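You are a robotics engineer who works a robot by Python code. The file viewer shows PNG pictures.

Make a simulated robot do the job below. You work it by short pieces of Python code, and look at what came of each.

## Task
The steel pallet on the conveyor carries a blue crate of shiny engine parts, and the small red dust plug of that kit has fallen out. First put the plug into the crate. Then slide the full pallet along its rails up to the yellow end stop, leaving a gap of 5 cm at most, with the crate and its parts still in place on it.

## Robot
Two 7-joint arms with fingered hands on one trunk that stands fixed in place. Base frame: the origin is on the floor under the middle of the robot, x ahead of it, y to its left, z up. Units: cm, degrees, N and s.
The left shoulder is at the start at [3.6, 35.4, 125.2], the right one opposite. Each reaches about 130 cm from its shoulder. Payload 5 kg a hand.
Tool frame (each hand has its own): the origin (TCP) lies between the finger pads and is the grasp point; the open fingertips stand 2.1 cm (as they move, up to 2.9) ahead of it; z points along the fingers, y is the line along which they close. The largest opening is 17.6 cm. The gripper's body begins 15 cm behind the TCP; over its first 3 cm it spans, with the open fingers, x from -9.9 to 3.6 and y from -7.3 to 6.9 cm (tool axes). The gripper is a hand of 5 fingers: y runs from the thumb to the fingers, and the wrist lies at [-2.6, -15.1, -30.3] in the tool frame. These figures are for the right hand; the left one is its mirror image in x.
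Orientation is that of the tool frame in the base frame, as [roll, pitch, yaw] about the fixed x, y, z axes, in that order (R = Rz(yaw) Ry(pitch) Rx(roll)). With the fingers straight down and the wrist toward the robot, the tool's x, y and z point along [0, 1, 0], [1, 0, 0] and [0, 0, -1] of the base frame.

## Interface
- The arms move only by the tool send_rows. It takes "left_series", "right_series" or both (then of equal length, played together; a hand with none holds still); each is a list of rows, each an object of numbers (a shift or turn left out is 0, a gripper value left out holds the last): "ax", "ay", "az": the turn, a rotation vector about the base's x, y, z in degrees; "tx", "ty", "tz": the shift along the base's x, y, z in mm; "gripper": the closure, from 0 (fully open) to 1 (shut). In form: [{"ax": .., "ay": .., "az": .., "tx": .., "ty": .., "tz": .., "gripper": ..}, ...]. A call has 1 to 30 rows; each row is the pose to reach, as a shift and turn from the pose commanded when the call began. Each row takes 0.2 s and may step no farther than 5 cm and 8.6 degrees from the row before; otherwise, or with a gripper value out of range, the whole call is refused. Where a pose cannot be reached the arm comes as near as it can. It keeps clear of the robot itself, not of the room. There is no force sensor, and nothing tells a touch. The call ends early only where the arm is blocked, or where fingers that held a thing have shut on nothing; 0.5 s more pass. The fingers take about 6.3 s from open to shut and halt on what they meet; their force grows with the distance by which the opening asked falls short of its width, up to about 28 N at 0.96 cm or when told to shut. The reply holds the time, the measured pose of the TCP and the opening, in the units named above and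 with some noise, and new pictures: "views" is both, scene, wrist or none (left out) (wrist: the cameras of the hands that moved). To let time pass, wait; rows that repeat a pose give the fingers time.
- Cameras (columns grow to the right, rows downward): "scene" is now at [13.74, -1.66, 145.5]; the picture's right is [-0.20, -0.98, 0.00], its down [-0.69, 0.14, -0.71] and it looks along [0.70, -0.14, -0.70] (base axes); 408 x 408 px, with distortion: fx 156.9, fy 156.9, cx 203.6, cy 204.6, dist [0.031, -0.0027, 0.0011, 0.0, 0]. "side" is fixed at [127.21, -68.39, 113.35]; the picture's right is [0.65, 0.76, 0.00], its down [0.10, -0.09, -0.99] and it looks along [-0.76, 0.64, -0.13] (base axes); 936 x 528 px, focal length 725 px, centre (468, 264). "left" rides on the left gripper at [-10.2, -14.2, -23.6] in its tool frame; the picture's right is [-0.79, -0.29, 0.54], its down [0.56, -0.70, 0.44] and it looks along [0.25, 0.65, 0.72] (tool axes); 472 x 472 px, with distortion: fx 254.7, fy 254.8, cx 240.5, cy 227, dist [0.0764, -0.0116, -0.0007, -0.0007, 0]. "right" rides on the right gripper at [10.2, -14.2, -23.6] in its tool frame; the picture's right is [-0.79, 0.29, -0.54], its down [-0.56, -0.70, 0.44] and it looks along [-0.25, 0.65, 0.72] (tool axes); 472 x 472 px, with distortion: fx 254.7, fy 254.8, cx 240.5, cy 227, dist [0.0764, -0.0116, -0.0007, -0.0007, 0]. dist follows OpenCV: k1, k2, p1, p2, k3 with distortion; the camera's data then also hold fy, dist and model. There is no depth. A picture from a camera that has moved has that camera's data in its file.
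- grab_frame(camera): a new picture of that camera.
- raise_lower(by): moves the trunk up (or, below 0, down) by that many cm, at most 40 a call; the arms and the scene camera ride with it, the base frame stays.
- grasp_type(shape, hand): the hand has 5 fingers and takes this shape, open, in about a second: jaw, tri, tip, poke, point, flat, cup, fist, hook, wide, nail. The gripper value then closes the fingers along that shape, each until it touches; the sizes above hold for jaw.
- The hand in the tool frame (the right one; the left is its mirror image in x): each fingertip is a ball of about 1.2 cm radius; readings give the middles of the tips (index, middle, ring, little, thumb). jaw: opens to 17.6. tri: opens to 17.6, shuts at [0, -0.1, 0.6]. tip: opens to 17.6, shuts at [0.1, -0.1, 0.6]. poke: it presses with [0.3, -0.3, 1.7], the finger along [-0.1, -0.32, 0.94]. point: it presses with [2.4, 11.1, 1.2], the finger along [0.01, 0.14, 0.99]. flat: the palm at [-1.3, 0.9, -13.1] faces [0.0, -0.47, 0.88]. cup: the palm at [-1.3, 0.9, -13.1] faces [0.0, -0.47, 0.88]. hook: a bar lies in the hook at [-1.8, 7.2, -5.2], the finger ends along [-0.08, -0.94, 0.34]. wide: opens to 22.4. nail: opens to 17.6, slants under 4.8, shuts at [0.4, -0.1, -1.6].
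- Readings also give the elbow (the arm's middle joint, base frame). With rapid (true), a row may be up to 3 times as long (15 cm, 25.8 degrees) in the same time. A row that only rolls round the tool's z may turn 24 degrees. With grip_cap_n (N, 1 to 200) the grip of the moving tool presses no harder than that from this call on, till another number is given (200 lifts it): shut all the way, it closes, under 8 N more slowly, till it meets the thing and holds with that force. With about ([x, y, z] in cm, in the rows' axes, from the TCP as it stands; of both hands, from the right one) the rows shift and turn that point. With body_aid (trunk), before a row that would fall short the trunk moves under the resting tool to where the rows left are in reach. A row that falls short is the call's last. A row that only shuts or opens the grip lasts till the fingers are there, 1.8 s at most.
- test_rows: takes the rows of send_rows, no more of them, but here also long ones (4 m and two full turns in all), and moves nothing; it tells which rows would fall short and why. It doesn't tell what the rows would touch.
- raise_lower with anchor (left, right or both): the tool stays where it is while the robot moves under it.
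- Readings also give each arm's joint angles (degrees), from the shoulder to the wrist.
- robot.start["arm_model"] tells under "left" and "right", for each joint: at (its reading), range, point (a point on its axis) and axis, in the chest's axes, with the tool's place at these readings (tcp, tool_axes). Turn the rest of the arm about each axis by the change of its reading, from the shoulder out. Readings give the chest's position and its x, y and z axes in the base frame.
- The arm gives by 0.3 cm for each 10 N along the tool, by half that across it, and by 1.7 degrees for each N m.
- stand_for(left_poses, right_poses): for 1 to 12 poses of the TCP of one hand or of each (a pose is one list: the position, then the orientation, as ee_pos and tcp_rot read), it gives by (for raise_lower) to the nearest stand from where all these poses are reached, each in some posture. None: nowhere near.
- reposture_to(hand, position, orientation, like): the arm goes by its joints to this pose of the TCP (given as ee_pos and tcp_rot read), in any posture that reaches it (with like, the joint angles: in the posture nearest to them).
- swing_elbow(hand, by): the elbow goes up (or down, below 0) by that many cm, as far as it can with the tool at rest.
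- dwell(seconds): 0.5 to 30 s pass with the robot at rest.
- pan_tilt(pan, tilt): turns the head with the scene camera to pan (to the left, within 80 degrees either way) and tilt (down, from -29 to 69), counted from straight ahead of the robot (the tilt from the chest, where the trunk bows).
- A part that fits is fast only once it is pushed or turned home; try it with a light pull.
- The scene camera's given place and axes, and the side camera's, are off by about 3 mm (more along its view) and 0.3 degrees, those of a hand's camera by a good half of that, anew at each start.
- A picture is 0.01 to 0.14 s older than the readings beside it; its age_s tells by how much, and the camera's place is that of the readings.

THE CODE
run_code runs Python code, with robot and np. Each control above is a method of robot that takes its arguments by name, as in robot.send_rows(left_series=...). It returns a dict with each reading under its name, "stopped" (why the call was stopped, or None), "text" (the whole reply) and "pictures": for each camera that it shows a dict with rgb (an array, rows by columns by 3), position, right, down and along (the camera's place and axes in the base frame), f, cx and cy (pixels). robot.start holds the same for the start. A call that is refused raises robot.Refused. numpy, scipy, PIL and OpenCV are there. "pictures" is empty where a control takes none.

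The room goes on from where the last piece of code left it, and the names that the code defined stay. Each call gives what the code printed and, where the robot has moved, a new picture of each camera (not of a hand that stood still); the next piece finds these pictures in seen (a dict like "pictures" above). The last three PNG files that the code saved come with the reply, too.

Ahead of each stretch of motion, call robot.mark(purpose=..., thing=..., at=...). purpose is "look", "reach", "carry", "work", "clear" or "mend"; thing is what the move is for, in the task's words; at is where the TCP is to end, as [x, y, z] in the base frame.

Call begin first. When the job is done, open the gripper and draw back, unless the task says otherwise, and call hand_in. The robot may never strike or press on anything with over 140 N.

Request:
begin()

```text
The code runs in /workdir/runs/start0.
time: 0.0
left_ee_pos: [69.36, 16.23, 110.27]
left_tcp_rot: [180.0, 0.0, 90.1]
left_width: 17.55
left_shape: jaw
left_fingertips: [[-1.1, 9.98, 0.53], [1.94, 9.97, 0.71], [4.82, 10.1, -0.03], [7.5, 9.8, -3.19], [0.08, -10.12, 0.44]]
left_joint angles: [76.9, 27.7, -49.3, 120.9, 50.1, -116.7, 65.7]
left_elbow: [48.02, 56.4, 114.34]
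right_ee_pos: [59.67, -49.07, 109.37]
right_tcp_rot: [-179.9, 0.0, 90.2]
right_width: 17.55
right_shape: jaw
right_fingertips: [[1.07, 9.95, 0.57], [-1.9, 9.96, 0.68], [-4.74, 10.14, -0.01], [-7.57, 9.83, -3.16], [0.06, -10.15, 0.41]]
right_joint angles: [5.1, 116.5, 7.8, 133.4, 84.8, -52.8, 55.4]
right_elbow: [6.76, -79.95, 148.17]
trunk travel left (down, up): [-41.1, 39.0]
chest position: [3.45, -0.02, 125.11]
chest axes: [[0.9969, 0.0002, -0.0789], [-0.0002, 1.0, 0.0], [0.0789, 0.0, 0.9969]]
head pan, tilt: [-11.6, 43.8]
at 0 s; pictures: scene, right, left, side
```

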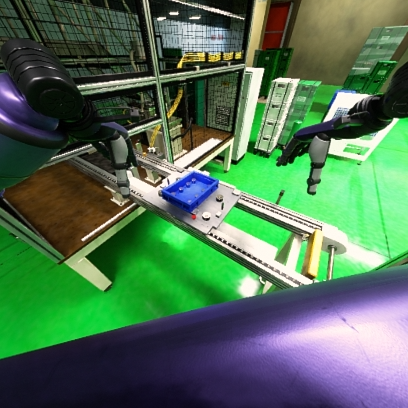

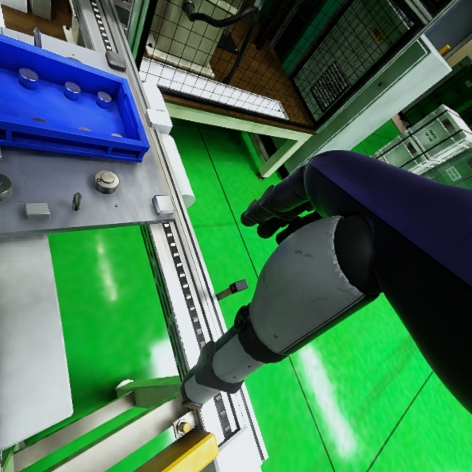

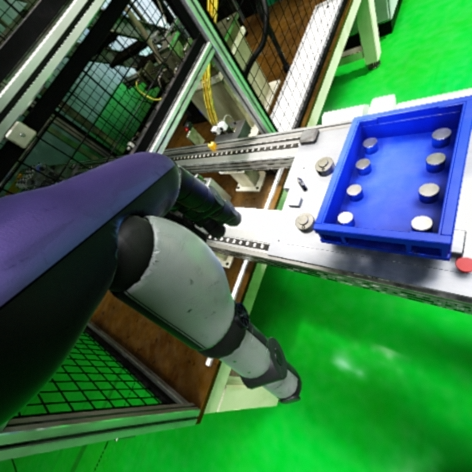

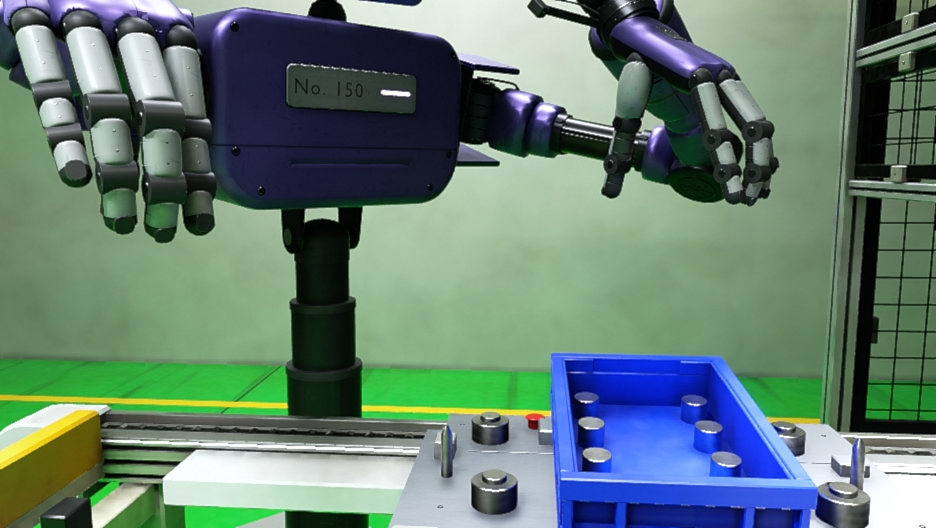

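```python
from PIL import Image
import cv2, json
S=robot.start
print(S.keys())
P=S['pictures']
for k,v in P.items():
    print(k,{a:(b if a!='rgb' else b.shape) for a,b in v.items()})
def save(img,name,box=None,s=3):
    im=Image.fromarray(img)
    if box: im=im.crop(box)
    im=im.resize((im.width*s,im.height*s),Image.LANCZOS); im.save(name)
save(P['scene']['rgb'],'a.png',(120,140,360,310),5)
save(P['left']['rgb'],'b.png',(260,80,472,320),5)
save(P['right']['rgb'],'c.png',None,2)
print(S['arm_model'])
```

```text
dict_keys(['stopped', 'text', 'time', 'left_ee_pos', 'left_tcp_rot', 'left_width', 'left_shape', 'left_fingertips', 'left_joint angles', 'left_elbow', 'right_ee_pos', 'right_tcp_rot', 'right_width', 'right_shape', 'right_fingertips', 'right_joint angles', 'right_elbow', 'trunk travel left (down, up)', 'chest position', 'chest axes', 'head pan, tilt', 'pictures', 'arm_model'])
scene {'position': array([ 13.74,  -1.66, 145.5 ]), 'right': array([-0.2008, -0.9796,  0.0029]), 'down': array([-0.6883,  0.139 , -0.712 ]), 'along': array([ 0.6971, -0.1449, -0.7022]), 'f': 156.9, 'cx': 203.6, 'cy': 204.6, 'fy': 156.9, 'dist': array([ 0.031 , -0.0027,  0.0011,  0.    ,  0.    ]), 'model': 'radial', 'age_s': 0.093, 'rgb': (408, 408, 3)}
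right {'position': array([ 45.47, -39.09, 132.96]), 'right': array([ 0.2914, -0.7903,  0.539 ]), 'down': array([-0.7009, -0.5599, -0.4418]), 'along': array([ 0.651 , -0.2491, -0.7171]), 'f': 254.7, 'cx': 240.5, 'cy': 227.0, 'fy': 254.8, 'dist': array([ 0.0764, -0.0116, -0.0007, -0.0007,  0.    ]), 'model': 'radial', 'age_s': 0.114, 'rgb': (472, 472, 3)}
left {'position': array([ 55.37,   6.03, 133.77]), 'right': array([-0.2869, -0.7914, -0.5398]), 'down': array([-0.7023,  0.557 , -0.4433]), 'along': array([ 0.6514,  0.2519, -0.7156]), 'f': 254.7, 'cx': 240.5, 'cy': 227.0, 'fy': 254.8, 'dist': array([ 0.0764, -0.0116, -0.0007, -0.0007,  0.    ]), 'model': 'radial', 'age_s': 0.104, 'rgb': (472, 472, 3)}
side {'position': array([127.21, -68.39, 113.35]), 'right': array([0.6457, 0.7636, 0.    ]), 'down': array([ 0.1027, -0.0869, -0.9909]), 'along': array([-0.7567,  0.6398, -0.1345]), 'f': 725.3, 'cx': 468.0, 'cy': 264.0, 'age_s': 0.12, 'rgb': (528, 936, 3)}
{'left': {'at': [76.95, 27.73, -49.28, 120.86, 50.15, -116.67, 65.65], 'range': [[-66.0, 170.0], [-23.0, 147.0], [-147.0, 147.0], [2.0, 144.0], [-164.0, 164.0], [-115.0, 115.0], [-172.0, 172.0]], 'point': [[0.2, 26.84, -0.05], [0.21, 35.41, -0.05], [13.16, 42.38, -2.86], [45.16, 56.18, -7.35], [48.37, 44.37, 1.67], [47.45, 18.85, 19.82], [51.16, 18.85, 15.76]], 'axis': [[0.0, -1.0, 0.0], [0.2119, 0.0, 0.9773], [-0.8651, -0.4653, 0.1875], [0.1361, -0.5774, -0.805], [0.0293, 0.8146, -0.5793], [-0.673, -0.4124, -0.6139], [-0.6736, -0.0011, 0.7391]], 'slides': [False, False, False, False, False, False, False], 'tcp': [65.28, 16.25, -8.91], 'tool_axes': [[-0.0009, 1.0, 0.0007], [0.9957, 0.0008, 0.0931], [0.0931, 0.0008, -0.9957]]}, 'right': {'at': [5.14, 116.54, 7.8, 133.37, 84.75, -52.82, 55.42], 'range': [[-66.0, 170.0], [-23.0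, 147.0], [-147.0, 147.0], [2.0, 144.0], [-164.0, 164.0], [-115.0, 115.0], [-172.0, 172.0]], 'point': [[0.2, -26.84, -0.05], [0.2, -35.41, -0.05], [-0.49, -48.81, 6.61], [1.46, -79.85, 22.96], [14.69, -72.37, 22.61], [37.85, -51.74, 18.14], [41.55, -51.73, 14.07]], 'axis': [[0.0, -1.0, 0.0], [-0.9946, 0.0, -0.1038], [-0.0464, -0.8946, 0.4445], [-0.2271, 0.4428, 0.8674], [0.739, 0.6585, -0.1427], [0.6109, -0.5656, 0.554], [0.6729, 0.0023, -0.7397]], 'slides': [False, False, False, False, False, False, False], 'tcp': [55.64, -49.05, -10.61], 'tool_axes': [[-0.0032, 1.0, 0.0001], [0.9957, 0.0032, 0.0922], [0.0922, 0.0004, -0.9957]]}}
at 0 s; pictures: a.png, b.png, c.png
```

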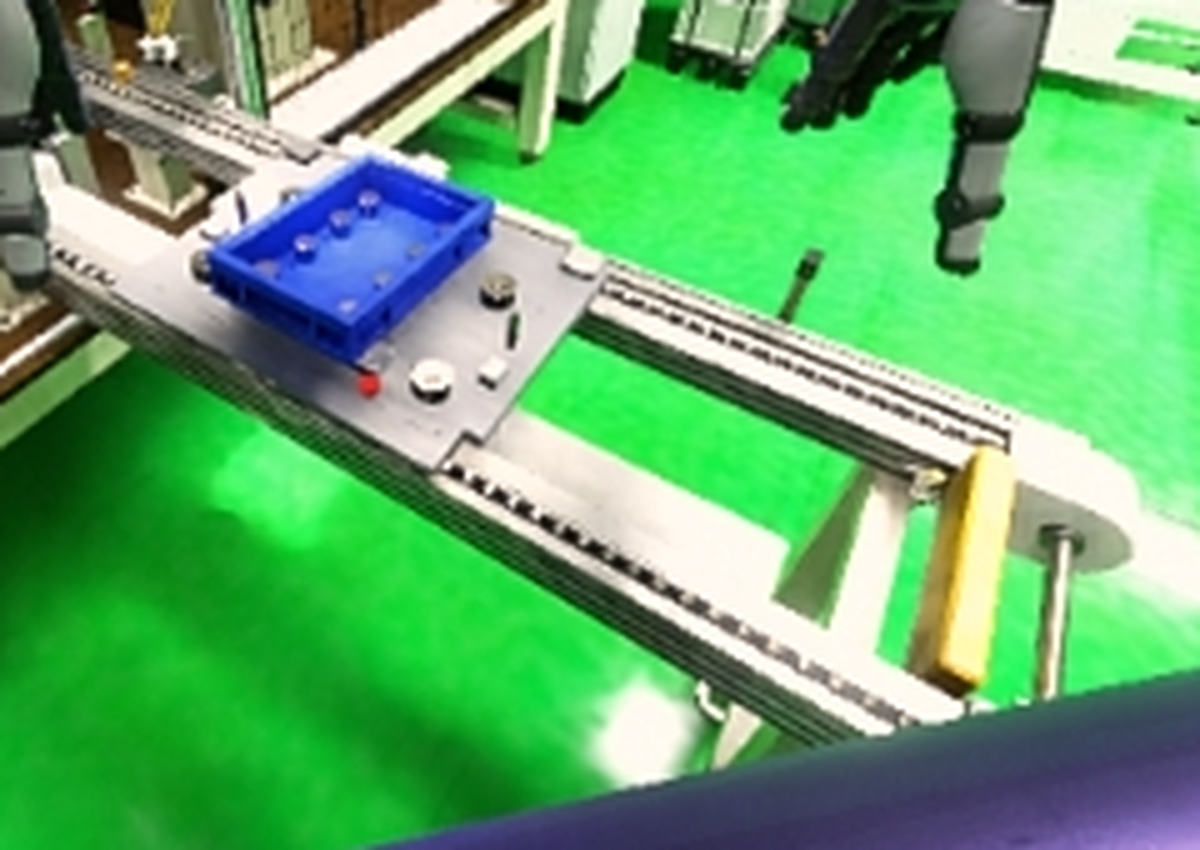

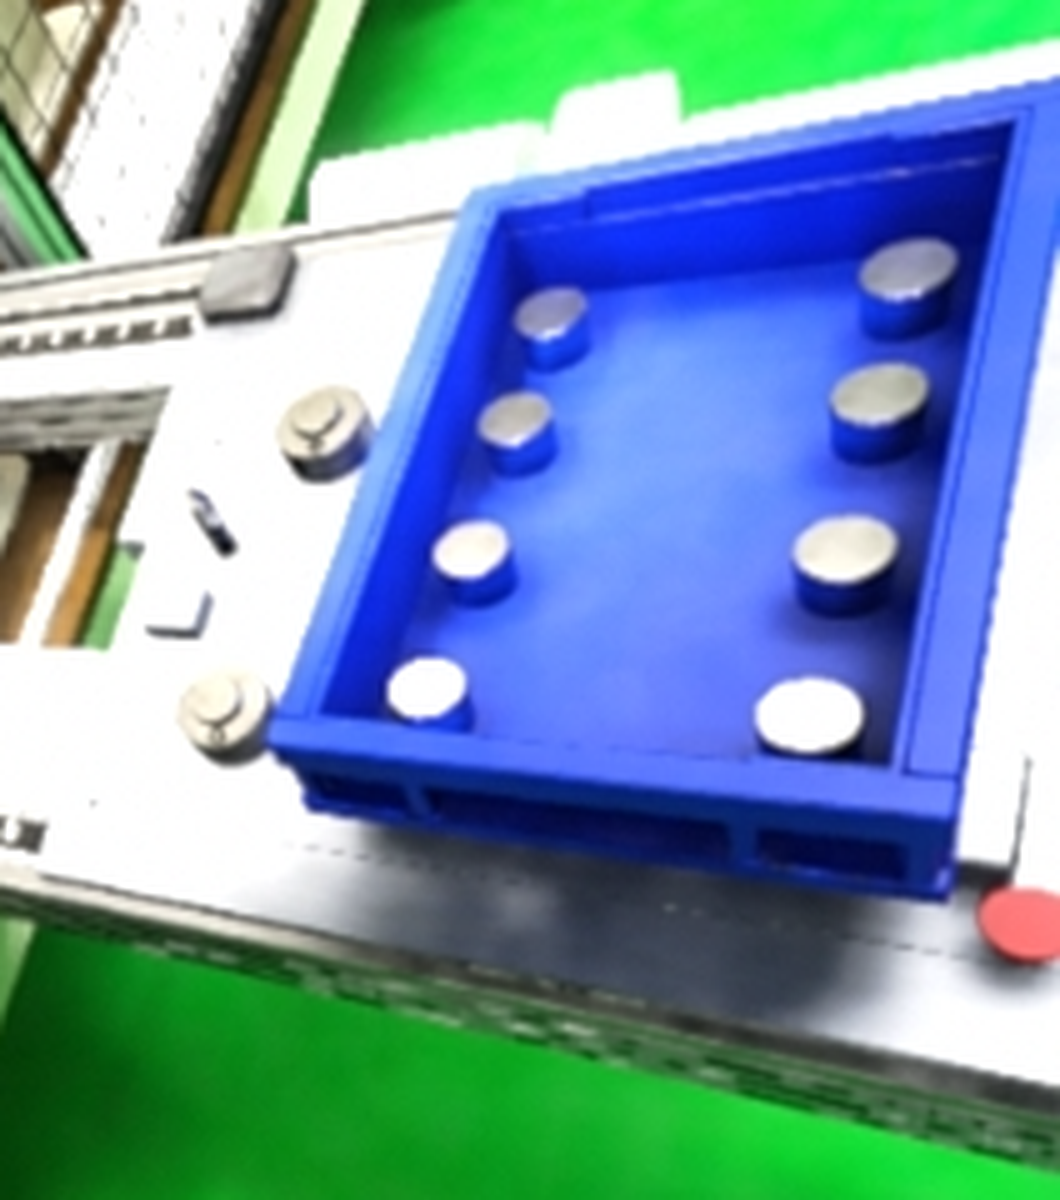

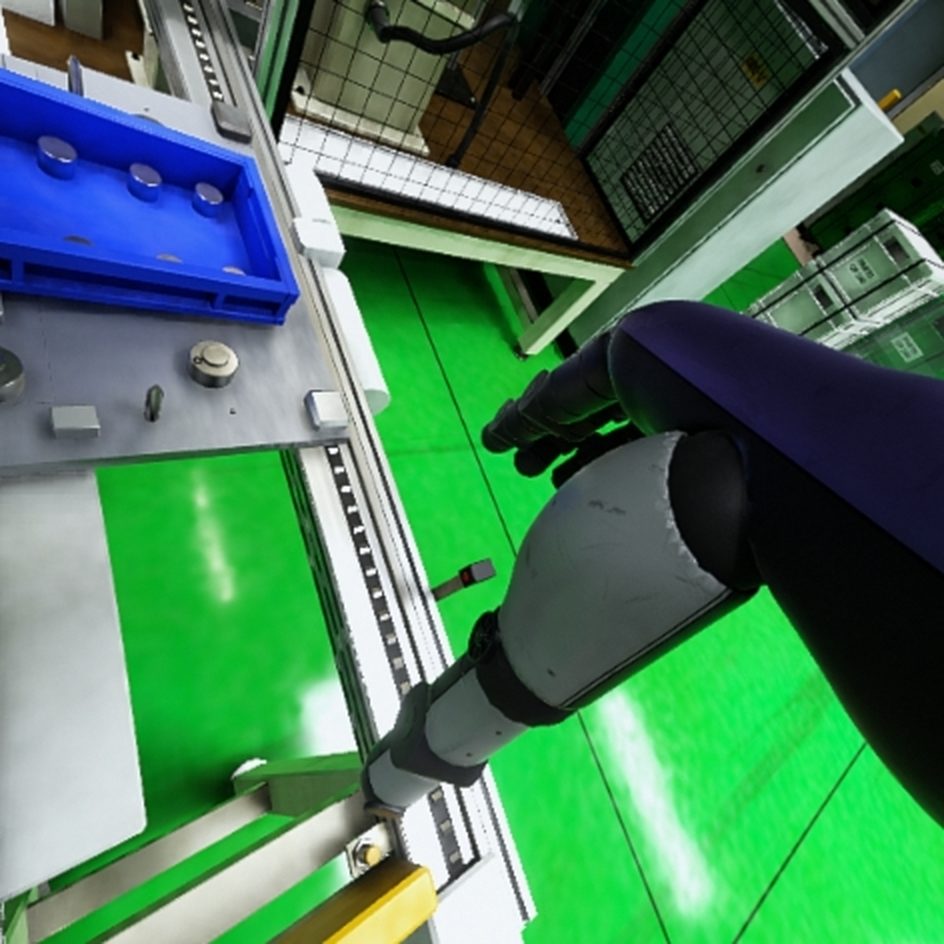

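```python
def ray(c,u,v):
    K=np.array([[c['f'],0,c['cx']],[0,c.get('fy',c['f']),c['cy']],[0,0,1.]])
    d=c.get('dist',None)
    if d is None: x,y=(u-c['cx'])/c['f'],(v-c['cy'])/c['f']
    else:
        x,y=cv2.undistortPointsIter(np.array([[[u,v]]],float),K,np.array(d,float),None,None,(3,100,1e-9))[0,0]
    r=x*c['right']+y*c['down']+c['along']
    return np.array(c['position'],float),r/np.linalg.norm(r)
def proj(c,p):
    p=np.atleast_2d(np.array(p,float))-c['position']
    q=np.stack([p@c['right'],p@c['down'],p@c['along']],1)
    K=np.array([[c['f'],0,c['cx']],[0,c.get('fy',c['f']),c['cy']],[0,0,1.]])
    d=np.array(c.get('dist',np.zeros(5)),float)
    return cv2.projectPoints(q,np.zeros(3),np.zeros(3),K,d)[0][:,0]
def tri(*obs):
    A=np.zeros((3,3));b=np.zeros(3);rs=[]
    for c,u,v in obs:
        o,r=ray(c,u,v);M=np.eye(3)-np.outer(r,r);A+=M;b+=M@o;rs.append((o,r))
    p=np.linalg.solve(A,b)
    return p.round(2),[round(float(np.linalg.norm(np.cross(p-o,r))),2) for o,r in rs]
def onz(c,u,v,z):
    o,r=ray(c,u,v);return (o+r*(z-o[2])/r[2]).round(2)
sc,L,R,sd=P['scene'],P['left'],P['right'],P['side']
save(sd['rgb'],'a.png',(380,330,700,528),4)
save(sd['rgb'],'b.png',(650,330,936,528),4)
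save(sd['rgb'],'c.png',(0,350,450,528),3)
print('plug',tri((sc,194,216.5),(L,465,265),(sd,534.5,416)))
```

```text
plug (array([67.94, -7.73, 83.28]), [0.12, 0.13, 0.06])
at 0 s; pictures: a.png, b.png, c.png
```

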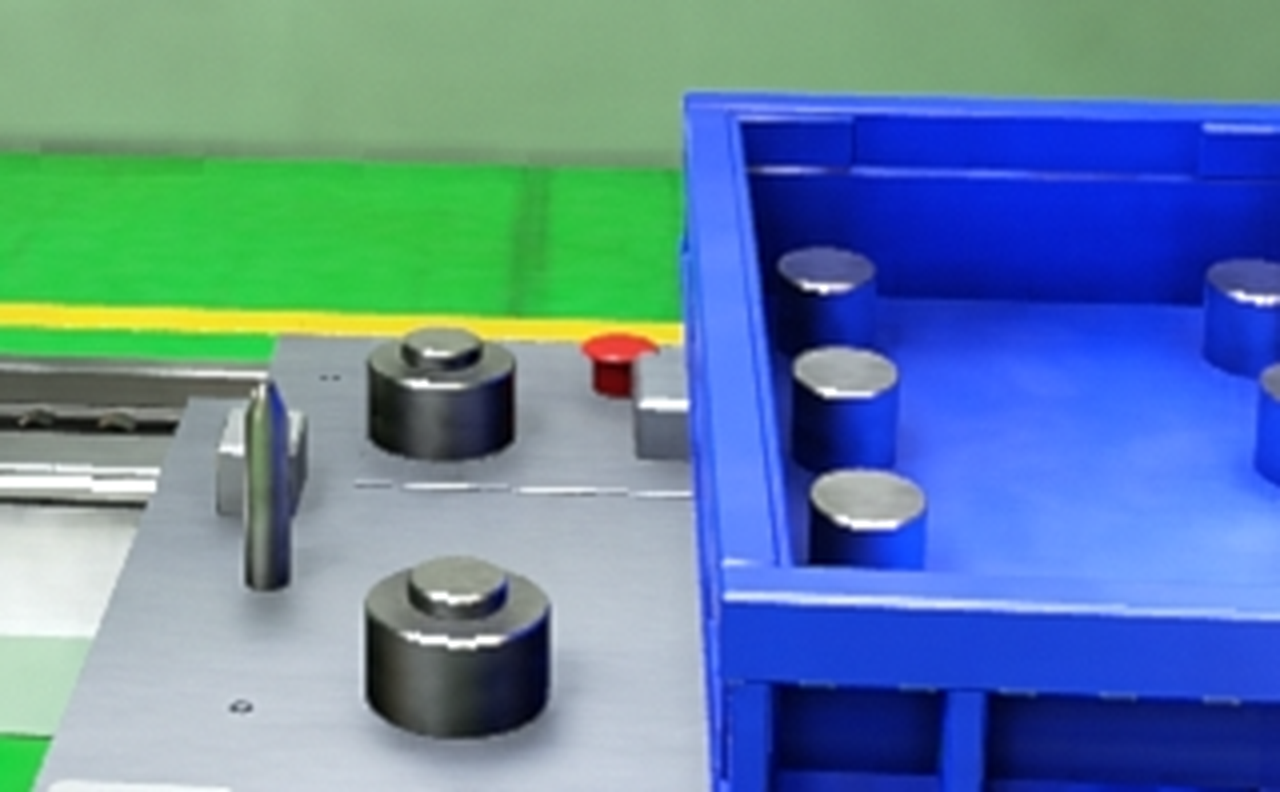

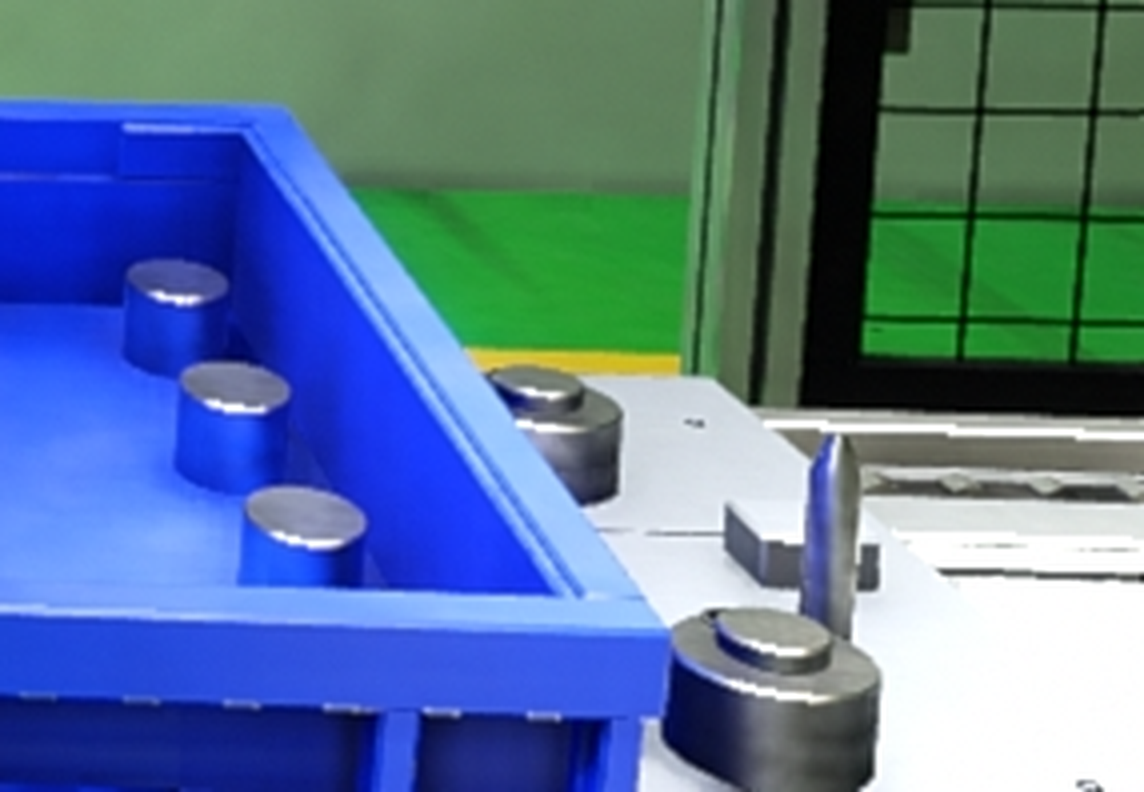

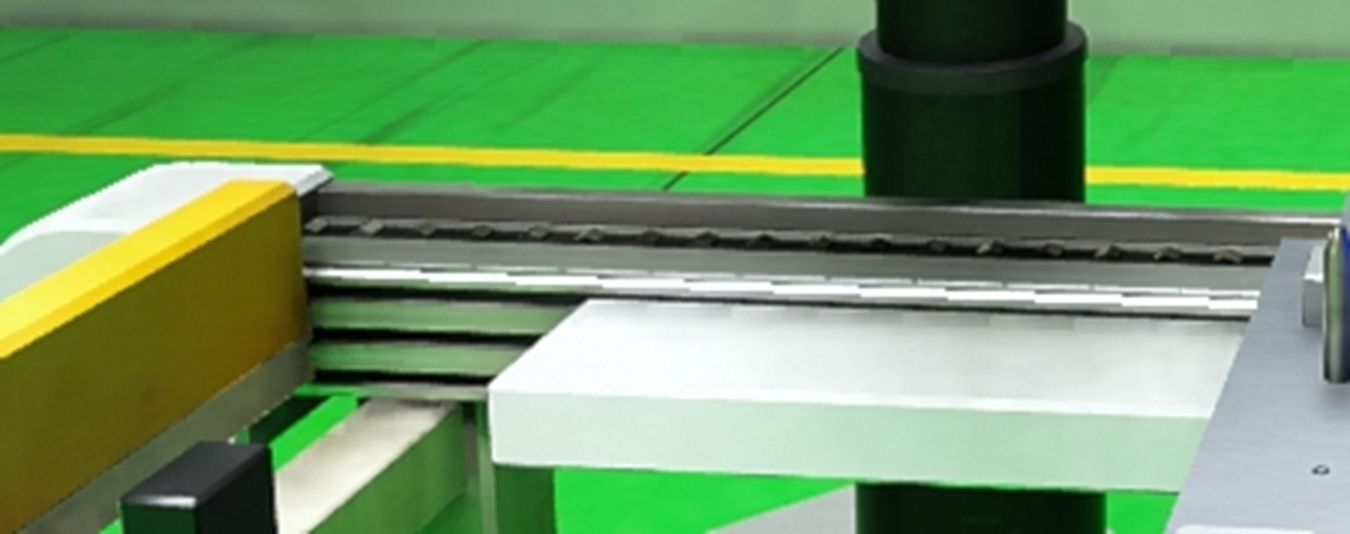

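```python
F={}
F['cr_nr']=tri((sd,551.5,353.75),(L,260+957/5,80+808/5),(sc,190,205.6))
F['cr_nl']=tri((sd,722,356.5),(L,314.4,227),(sc,161.4,191))
F['cr_fr']=tri((sd,560.5,478.75),(R,149.5,146),(sc,218.8,180.4))
F['cr_fl']=tri((sd,817.5,488),(L,354.4,118),(R,127,79),(sc,193.6,171))
F['boss_fr']=tri((sd,380+457/4,330+578/4),(R,106.5,177),(sc,219.5,197))
F['boss_nr']=tri((sd,380+442/4,330+342/4),(sc,206.4,215))
F['boss_fl']=tri((sd,650+773/4,330+630/4),(L,260+316/5,80+412/5))
F['boss_nl']=tri((sd,650+538/4,330+380/4),(L,260+212/5,80+697/5))
F['pin_r']=tri((sd,380+265/4,330+382/4),(R,78,193),(sc,223,202.6))
F['pin_l']=tri((sd,650+836/4,330+433/4),(L,260+194/5,80+492/5),(R,36.5,28.5),(sc,168,178))
F['pin_r_base']=tri((sd,380+267/4,330+582/4),(R,76,208),(sc,222.2,209))
F['hole_fr']=tri((sd,380+241/4,330+706/4),(R,116.3,205.5))
F['hole_nl']=tri((sd,650+694/4,330+423/4),(L,260+94/5,80+802/5))
F['hole_fl']=tri((sd,650+1088/4,330+787/4),(L,260+218/5,80+441/5),(R,73,55))
for k,v in F.items(): print(k,v)
def ortho(c,z,x0=20,x1=130,y0=-80,y1=50,s=8):
    xs=np.arange(x1,x0,-1/s);ys=np.arange(y1,y0,-1/s)
    X,Y=np.meshgrid(xs,ys,indexing='ij')
    pts=np.stack([X.ravel(),Y.ravel(),np.full(X.size,z)],1)
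    uv=proj(c,pts).reshape(*X.shape,2).astype(np.float32)
    q=(pts-c['position']);dep=q@c['along'];rr=np.hypot(q@c['right'],q@c['down'])/np.maximum(dep,1e-6)
    bad=((dep<=0)|(rr>2)).reshape(X.shape)
    im=cv2.remap(c['rgb'],uv[...,0]-.5,uv[...,1]-.5,cv2.INTER_CUBIC);im[bad]=0
    for x in range(int(np.ceil(x0/10)*10),int(x1),10):
        r=int((x1-x)*s);cv2.line(im,(0,r),(12,r),(255,0,0),1);cv2.putText(im,str(x),(12,r),0,.5,(255,0,0),1)
        for y in range(int(np.ceil(y0/10)*10),int(y1),10):
            cc=int((y1-y)*s);cv2.drawMarker(im,(cc,r),(255,0,255),0,6,1)
    for y in range(int(np.ceil(y0/10)*10),int(y1),10):
        cc=int((y1-y)*s);cv2.putText(im,str(y),(cc,14),0,.5,(255,0,0),1)
    return im
z=81.5
Image.fromarray(ortho(sc,z)).save('a.png');Image.fromarray(ortho(L,z)).save('b.png');Image.fromarray(ortho(R,z)).save('c.png')
```

```text
cr_nr (array([69.16, -6.38, 90.92]), [0.19, 0.37, 0.45])
cr_nl (array([83.2 ,  7.37, 91.  ]), [0.34, 0.2, 0.36])
cr_fr (array([ 89.81, -27.11,  88.35]), [0.15, 0.27, 0.29])
cr_fl (array([103.81, -13.3 ,  88.28]), [0.32, 0.13, 0.14, 0.5])
boss_fr (array([ 79.21, -24.77,  84.39]), [0.25, 0.27, 0.31])
boss_nr (array([ 66.68, -14.01,  84.44]), [0.18, 0.18])
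boss_fl (array([101.76,  -2.87,  84.73]), [0.04, 0.04])
boss_nl (array([90.77,  8.58, 84.78]), [0.05, 0.05])
pin_r (array([ 71.47, -24.38,  86.95]), [0.23, 0.22, 0.13])
pin_l (array([100.01,   3.94,  87.01]), [0.28, 0.05, 0.24, 0.24])
pin_r_base (array([ 71.59, -24.45,  81.68]), [0.22, 0.26, 0.06])
hole_fr (array([ 76.66, -29.31,  81.8 ]), [0.23, 0.23])
hole_nl (array([91.67, 16.36, 81.8 ]), [0.07, 0.07])
hole_fl (array([106.97,   1.16,  81.63]), [0.13, 0.12, 0.24])
at 0 s; pictures: a.png, b.png, c.png
```

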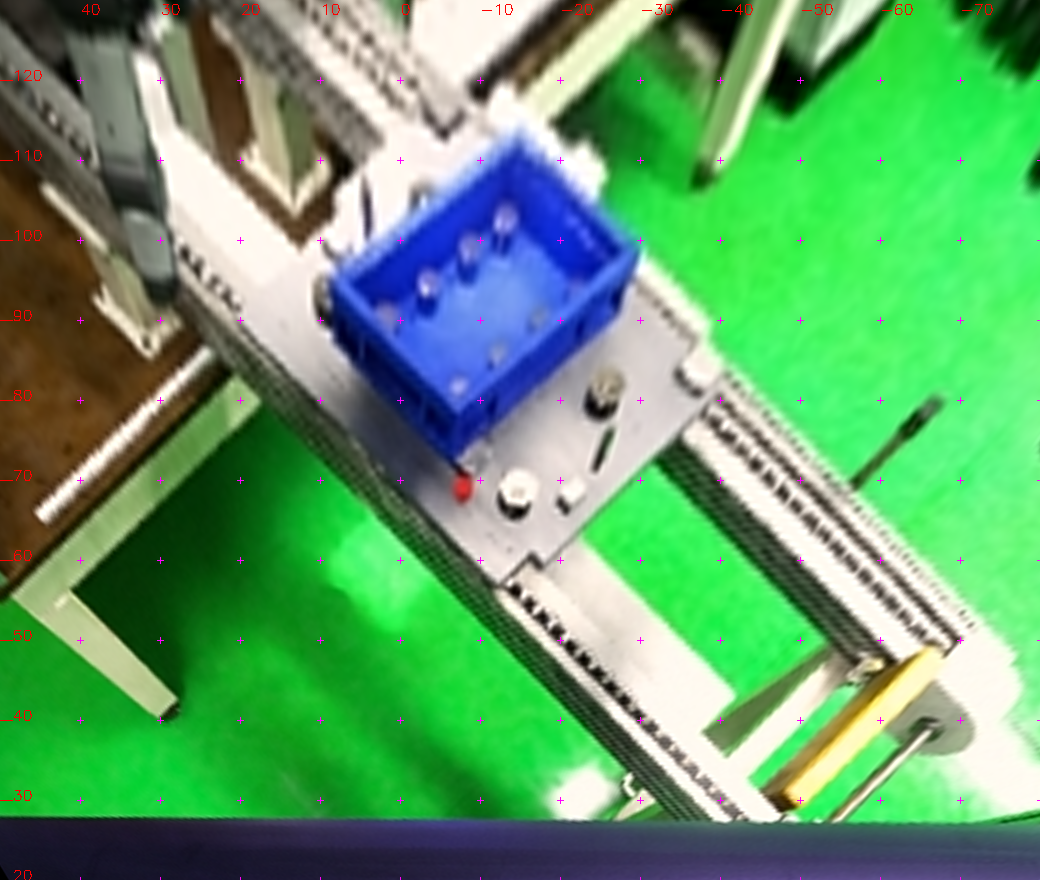

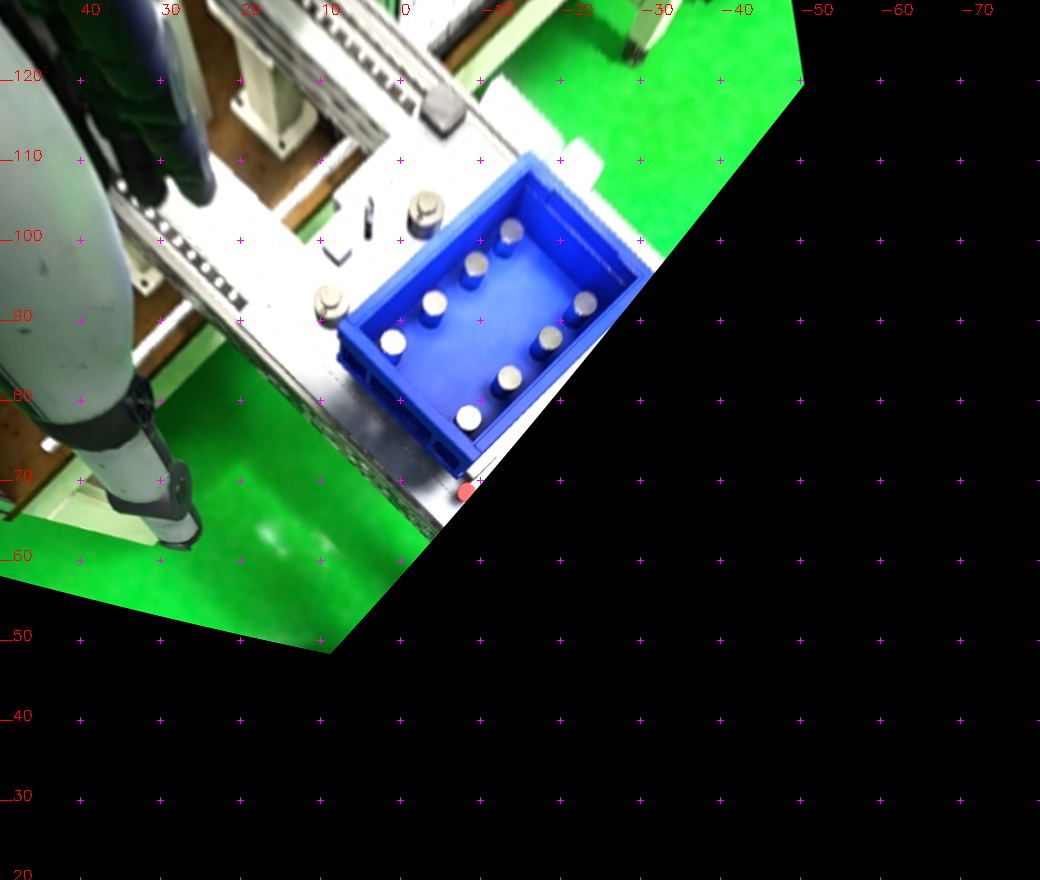

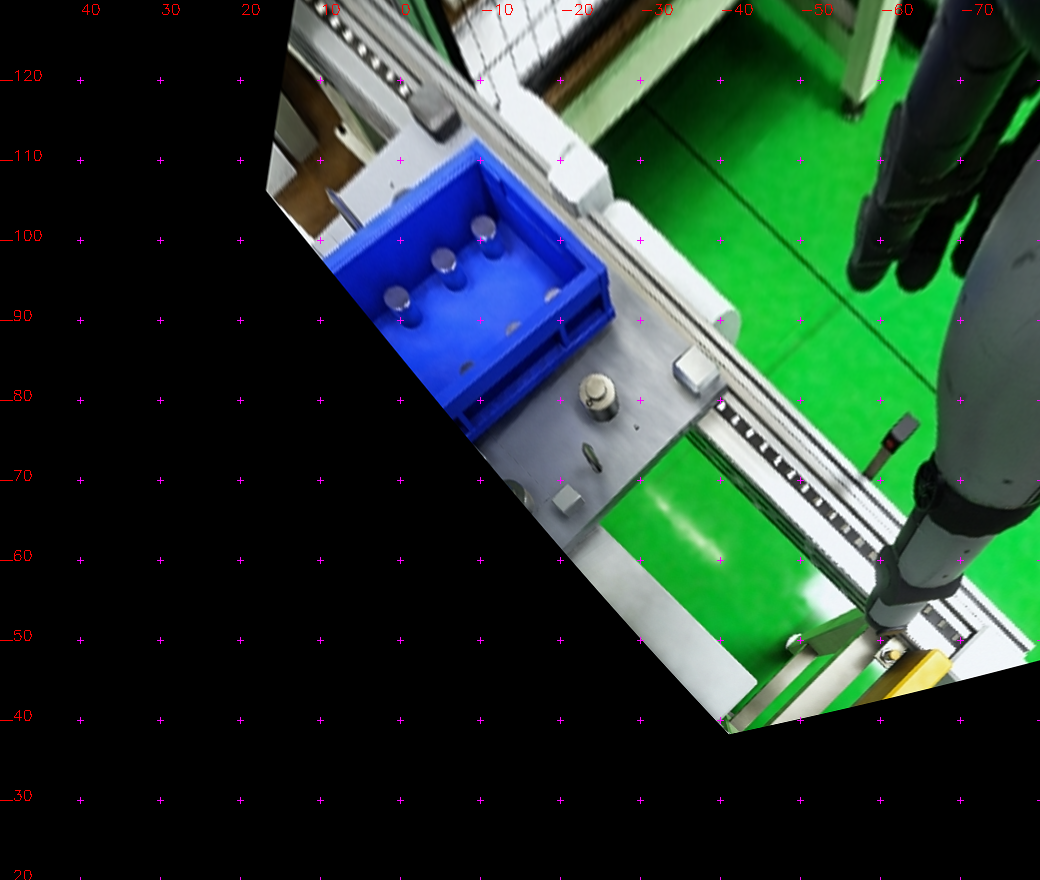

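```python
def avg(cam,n=6):
    fs=[robot.grab_frame(camera=cam)['pictures'][cam] for _ in range(n)]
    c=dict(fs[-1]);c['rgb']=np.mean([f['rgb'] for f in fs],0).round().astype(np.uint8)
    for k in('position','right','down','along'): c[k]=np.mean([f[k] for f in fs],0)
    return c
sc0,L0,R0,sd0=avg('scene'),avg('left'),avg('right'),avg('side')
d=np.array([-1,-1,0])/2**.5;n=np.array([1,-1,0])/2**.5;up=np.array([0,0,1.])
def st(p): p=np.array(p);return np.array([p@d,p@n,p[2]]).round(2)
def xyz(s,t,z): return s*d+t*n+z*up
for k,v in F.items(): print(k,st(v[0]))
save(sd0['rgb'],'a.png',(460,395,580,460),10)
save(L0['rgb'],'b.png',(412,215,472,295),12)
save(sc0['rgb'],'c.png',(175,190,235,245),16)
```

```text
cr_nr [-44.39  53.41  90.92]
cr_nl [-64.04  53.62  91.  ]
cr_fr [-44.34  82.67  88.35]
cr_fl [-64.    82.81  88.28]
boss_fr [-38.49  73.52  84.39]
boss_nr [-37.24  57.06  84.44]
boss_fl [-69.93  73.98  84.73]
boss_nl [-70.25  58.12  84.78]
pin_r [-33.3   67.78  86.95]
pin_l [-73.5   67.93  87.01]
pin_r_base [-33.33  67.91  81.68]
hole_fr [-33.48  74.93  81.8 ]
hole_nl [-76.39  53.25  81.8 ]
hole_fl [-76.46  74.82  81.63]
at 0 s; pictures: a.png, b.png, c.png
```

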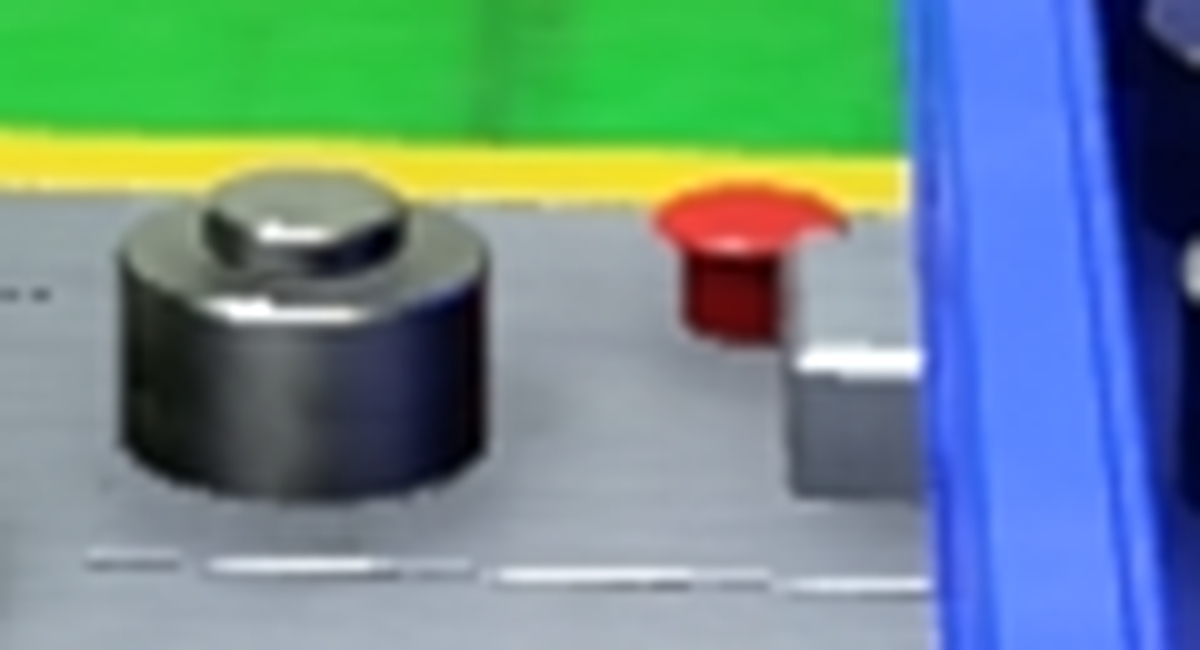

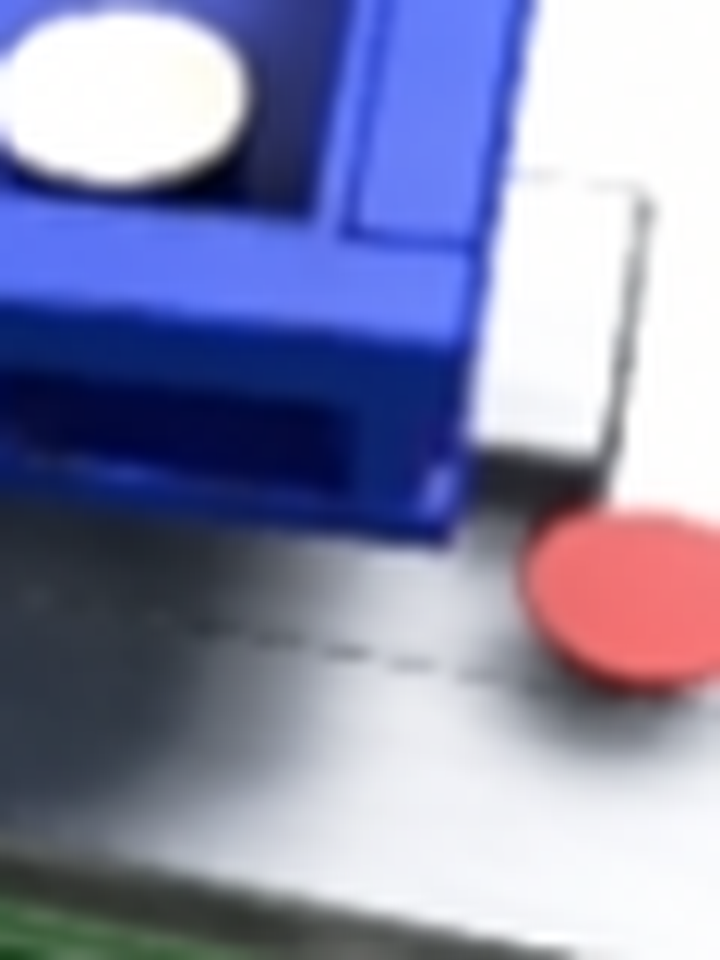

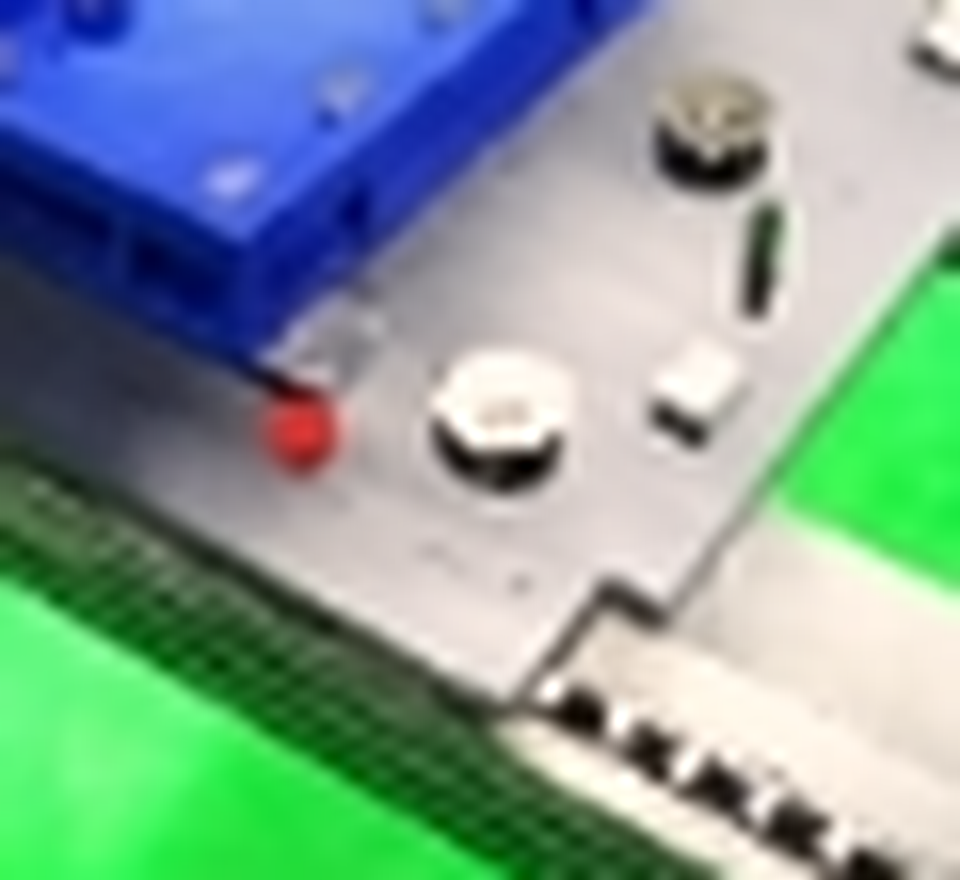

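```python
def T(name,*o):
    p,e=tri(*o);print(name,p,st(p),e);return p
plug=T('plug top',(sd0,460+75.0,395+22.0),(L0,412+640/12,215+595/12),(sc0,175+301/16,190+428/16))
T('blk near top',(sd0,460+80.2,395+23.5),(L0,412+602/12,215+455/12))
T('blk far top',(sd0,460+79.5,395+36),(L0,412+645/12,215+190/12))
print('blk far bottom',st(onz(sd0,460+79,395+49.5,81.7)))
print('plug stem bottom centre',st(onz(sd0,460+74.5,395+32.3,81.7)))
print('boss bottom centre',st(onz(sd0,460+30.5,395+44,81.7)),st(onz(sd0,460+12,395+44,81.7)),st(onz(sd0,460+49,395+44,81.7)))
T('boss top',(sd0,460+30.5,395+20.5),(sc0,175+503/16,190+388/16))
print('cap edges',st(onz(sd0,460+65,395+22,83.2)),st(onz(sd0,460+85,395+22,83.2)))
T('crate top corner',(sd0,551.5,353.75),(L0,412+470/12,215+335/12),(sc0,175+245/16,190+255/16))
T('crate bottom corner',(L0,412+455/12,215+545/12),(sc0,175+245/16,190+358/16))
for nm,(u,v) in dict(corner=(515,700),notch=(603,578),notch2=(668,603),edge=(950,232),side=(0,447)).items():
    print(nm,st(onz(sc0,175+u/16,190+v/16,81.7)))
print('front edge side cam',st(onz(sd0,380+188/4,330+399/4,81.7)),st(onz(sd0,380+35/4,330+790/4,81.7)),st(onz(sd0,380+277/4,330+337/4,81.7)))
print('front edge R',st(onz(R0,0,233,81.7)),st(onz(R0,174,219,81.7)))
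T('stop near top',(sd0,297/3,350+187/3),(sc0,120+938/5,140+668/5))
T('stop far top',(R0,428/2,868/2),(sc0,120+980/5,140+447/5))
save(sc0['rgb'],'a.png',(280,205,360,300),10)
save(R0['rgb'],'b.png',(140,380,280,472),7)
```

```text
plug top [67.97 -7.71 83.16] [-42.61  53.51  83.16] [0.07, 0.15, 0.16]
blk near top [69.65 -8.56 83.69] [-43.2   55.3   83.69] [0.02, 0.02]
blk far top [ 72.33 -11.37  83.61] [-43.11  59.18  83.61] [0.02, 0.02]
blk far bottom [-43.06  58.39  81.7 ]
plug stem bottom centre [-42.58  52.91  81.7 ]
boss bottom centre [-37.43  57.18  81.7 ] [-35.28  57.35  81.7 ] [-39.58  56.99  81.7 ]
boss top [ 66.99 -14.17  84.59] [-37.35  57.39  84.59] [0.1, 0.1]
cap edges [-41.42  53.55  83.2 ] [-43.83  53.35  83.2 ]
crate top corner [69.05 -6.36 90.84] [-44.33  53.32  90.84] [0.27, 0.32, 0.48]
crate bottom corner [68.89 -6.12 85.67] [-44.39  53.04  85.67] [0.01, 0.01]
corner [-31.44  49.09  81.7 ]
notch [-31.6   54.54  81.7 ]
notch2 [-29.39  54.83  81.7 ]
edge [-29.21  74.92  81.7 ]
side [-51.13  48.13  81.7 ]
front edge side cam [-29.63  54.82  81.7 ] [-29.59  78.81  81.7 ] [-31.71  49.12  81.7 ]
front edge R [-29.07  57.68  81.7 ] [-29.04  86.6   81.7 ]
stop near top [ 30.55 -47.    82.61] [11.63 54.84 82.61] [0.2, 0.2]
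stop far top [ 49.28 -67.02  80.92] [12.54 82.24 80.92] [0.47, 0.47]
at 0 s; pictures: a.png, b.png
```

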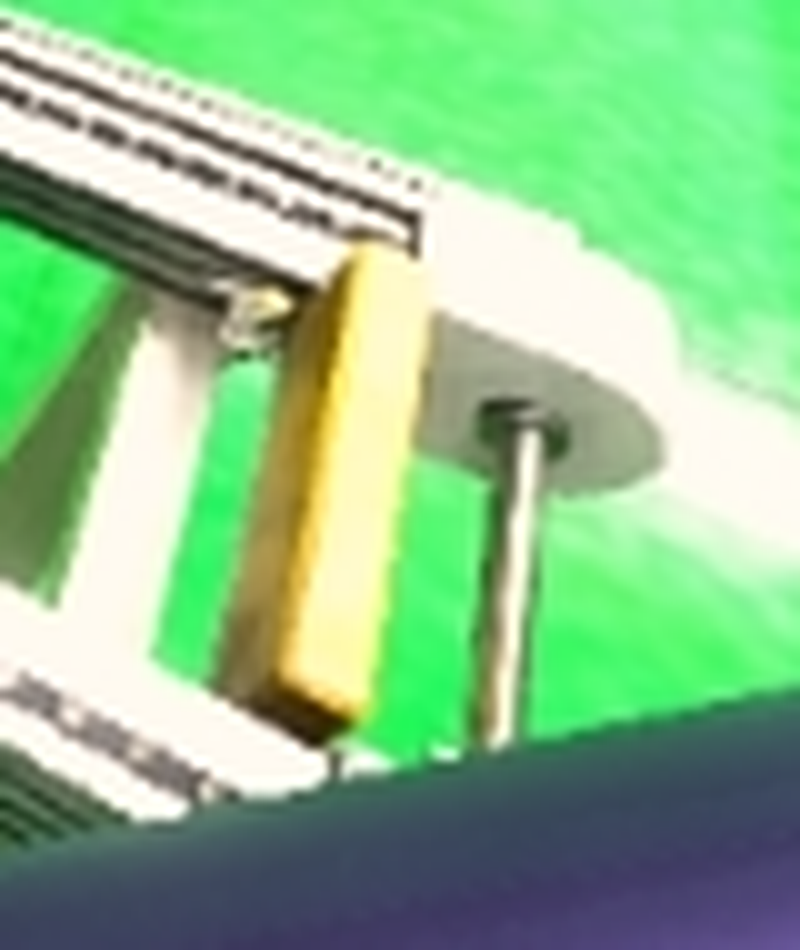

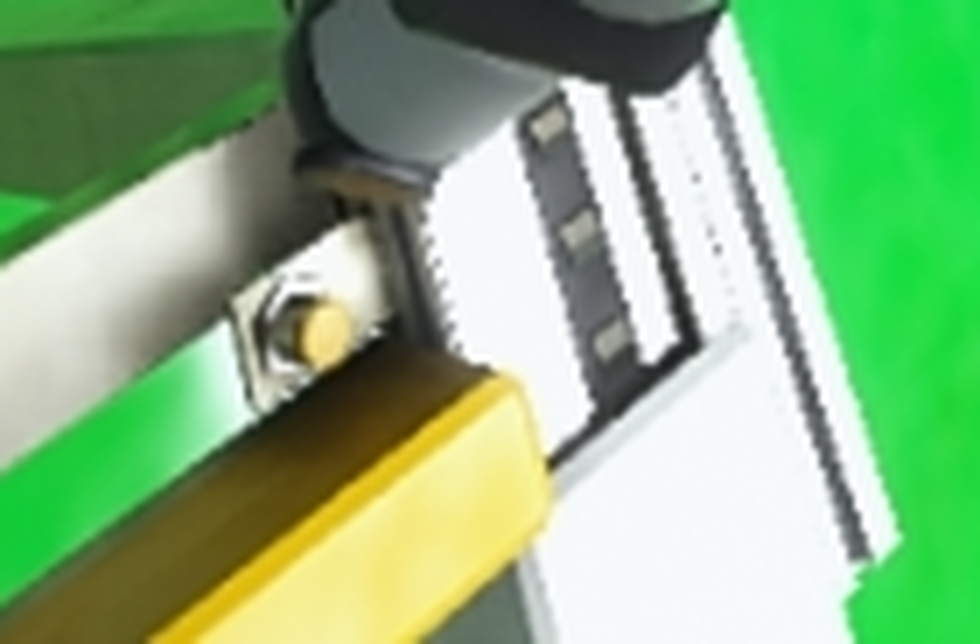

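```python
from scipy.spatial.transform import Rotation as Rot, Slerp
def Rof(rpy): return Rot.from_euler('xyz',rpy,degrees=True)
def rpy(R): return R.as_euler('xyz',degrees=True).round(1)
def Rg(phi,tilt=0,pitch=0):
    y=np.cos(np.radians(phi))*d+np.sin(np.radians(phi))*n;z=-up;x=np.cross(y,z)
    R=Rot.from_matrix(np.stack([x,y,z],1))
    return R*Rot.from_euler('y',tilt,degrees=True)*Rot.from_euler('x',pitch,degrees=True)
cur=dict(S)
def row(p0,R0,p,R,g=None):
    rv=(R*R0.inv()).as_rotvec(degrees=True);t=(np.array(p)-p0)*10
    r=dict(ax=float(rv[0]),ay=float(rv[1]),az=float(rv[2]),tx=float(t[0]),ty=float(t[1]),tz=float(t[2]))
    if g is not None:r['gripper']=float(g)
    return r
p0=np.array(S['right_ee_pos']);Rr0=Rof(S['right_tcp_rot'])
for phi,tilt in[(60,0),(60,10),(60,20)]:
    Rq=Rg(phi,tilt);print(phi,tilt,rpy(Rq),Rq.as_matrix()[:,2].round(2))
    rows=[row(p0,Rr0,plug+up*14,Rq),row(p0,Rr0,plug+up*.3,Rq),row(p0,Rr0,plug+up*14,Rq),row(p0,Rr0,xyz(-54,68,97),Rg(85,0)),row(p0,Rr0,xyz(-54,68,86),Rg(85,0)),row(p0,Rr0,xyz(-54,68,97),Rg(85,0)),row(p0,Rr0,xyz(-33,68,95),Rg(180,0)),row(p0,Rr0,xyz(-33,68,84),Rg(180,0)),row(p0,Rr0,xyz(7,68,84),Rg(180,0))]
    print(robot.test_rows(right_series=rows)['text'])
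```

```text
60 0 [180.   0.  15.] [ 0.  0. -1.]
right hand would fall short: row 1, 2, 3, 4, 5, 6, 7 (row 1: joint 1, 2 at its end (1 is at the shoulder); short by 17.1 cm and 29.0 degrees; another posture of the arm reaches the last pose; with body_aid the robot looks for a place from which the rows are in reach)
right fingertips at the last pose, as now bent (base frame): [[49.2, -45.2, 83.5], [51.3, -47.3, 83.4], [53.4, -49.3, 84.1], [55.1, -51.4, 87.3], [35.8, -60.2, 83.7]]
60 10 [180. -10.  15.] [ 0.17  0.04 -0.98]
right hand would fall short: row 1, 2, 3, 4, 5, 6, 7 (row 1: joint 1, 2 at its end (1 is at the shoulder); short by 15.8 cm and 27.0 degrees; another posture of the arm reaches the last pose; with body_aid the robot looks for a place from which the rows are in reach)
right fingertips at the last pose, as now bent (base frame): [[49.2, -45.2, 83.5], [51.3, -47.3, 83.4], [53.4, -49.3, 84.1], [55.1, -51.4, 87.3], [35.8, -60.2, 83.7]]
60 20 [180. -20.  15.] [ 0.33  0.09 -0.94]
right hand would fall short: row 1, 2, 3, 4, 5, 6, 7 (row 1: joint 1, 2 at its end (1 is at the shoulder); short by 14.4 cm and 25.0 degrees; another posture of the arm reaches the last pose; with body_aid the robot looks for a place from which the rows are in reach)
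right fingertips at the last pose, as now bent (base frame): [[49.2, -45.2, 83.5], [51.3, -47.3, 83.4], [53.4, -49.3, 84.1], [55.1, -51.4, 87.3], [35.8, -60.2, 83.7]]
at 0 s; pictures: scene, side
```

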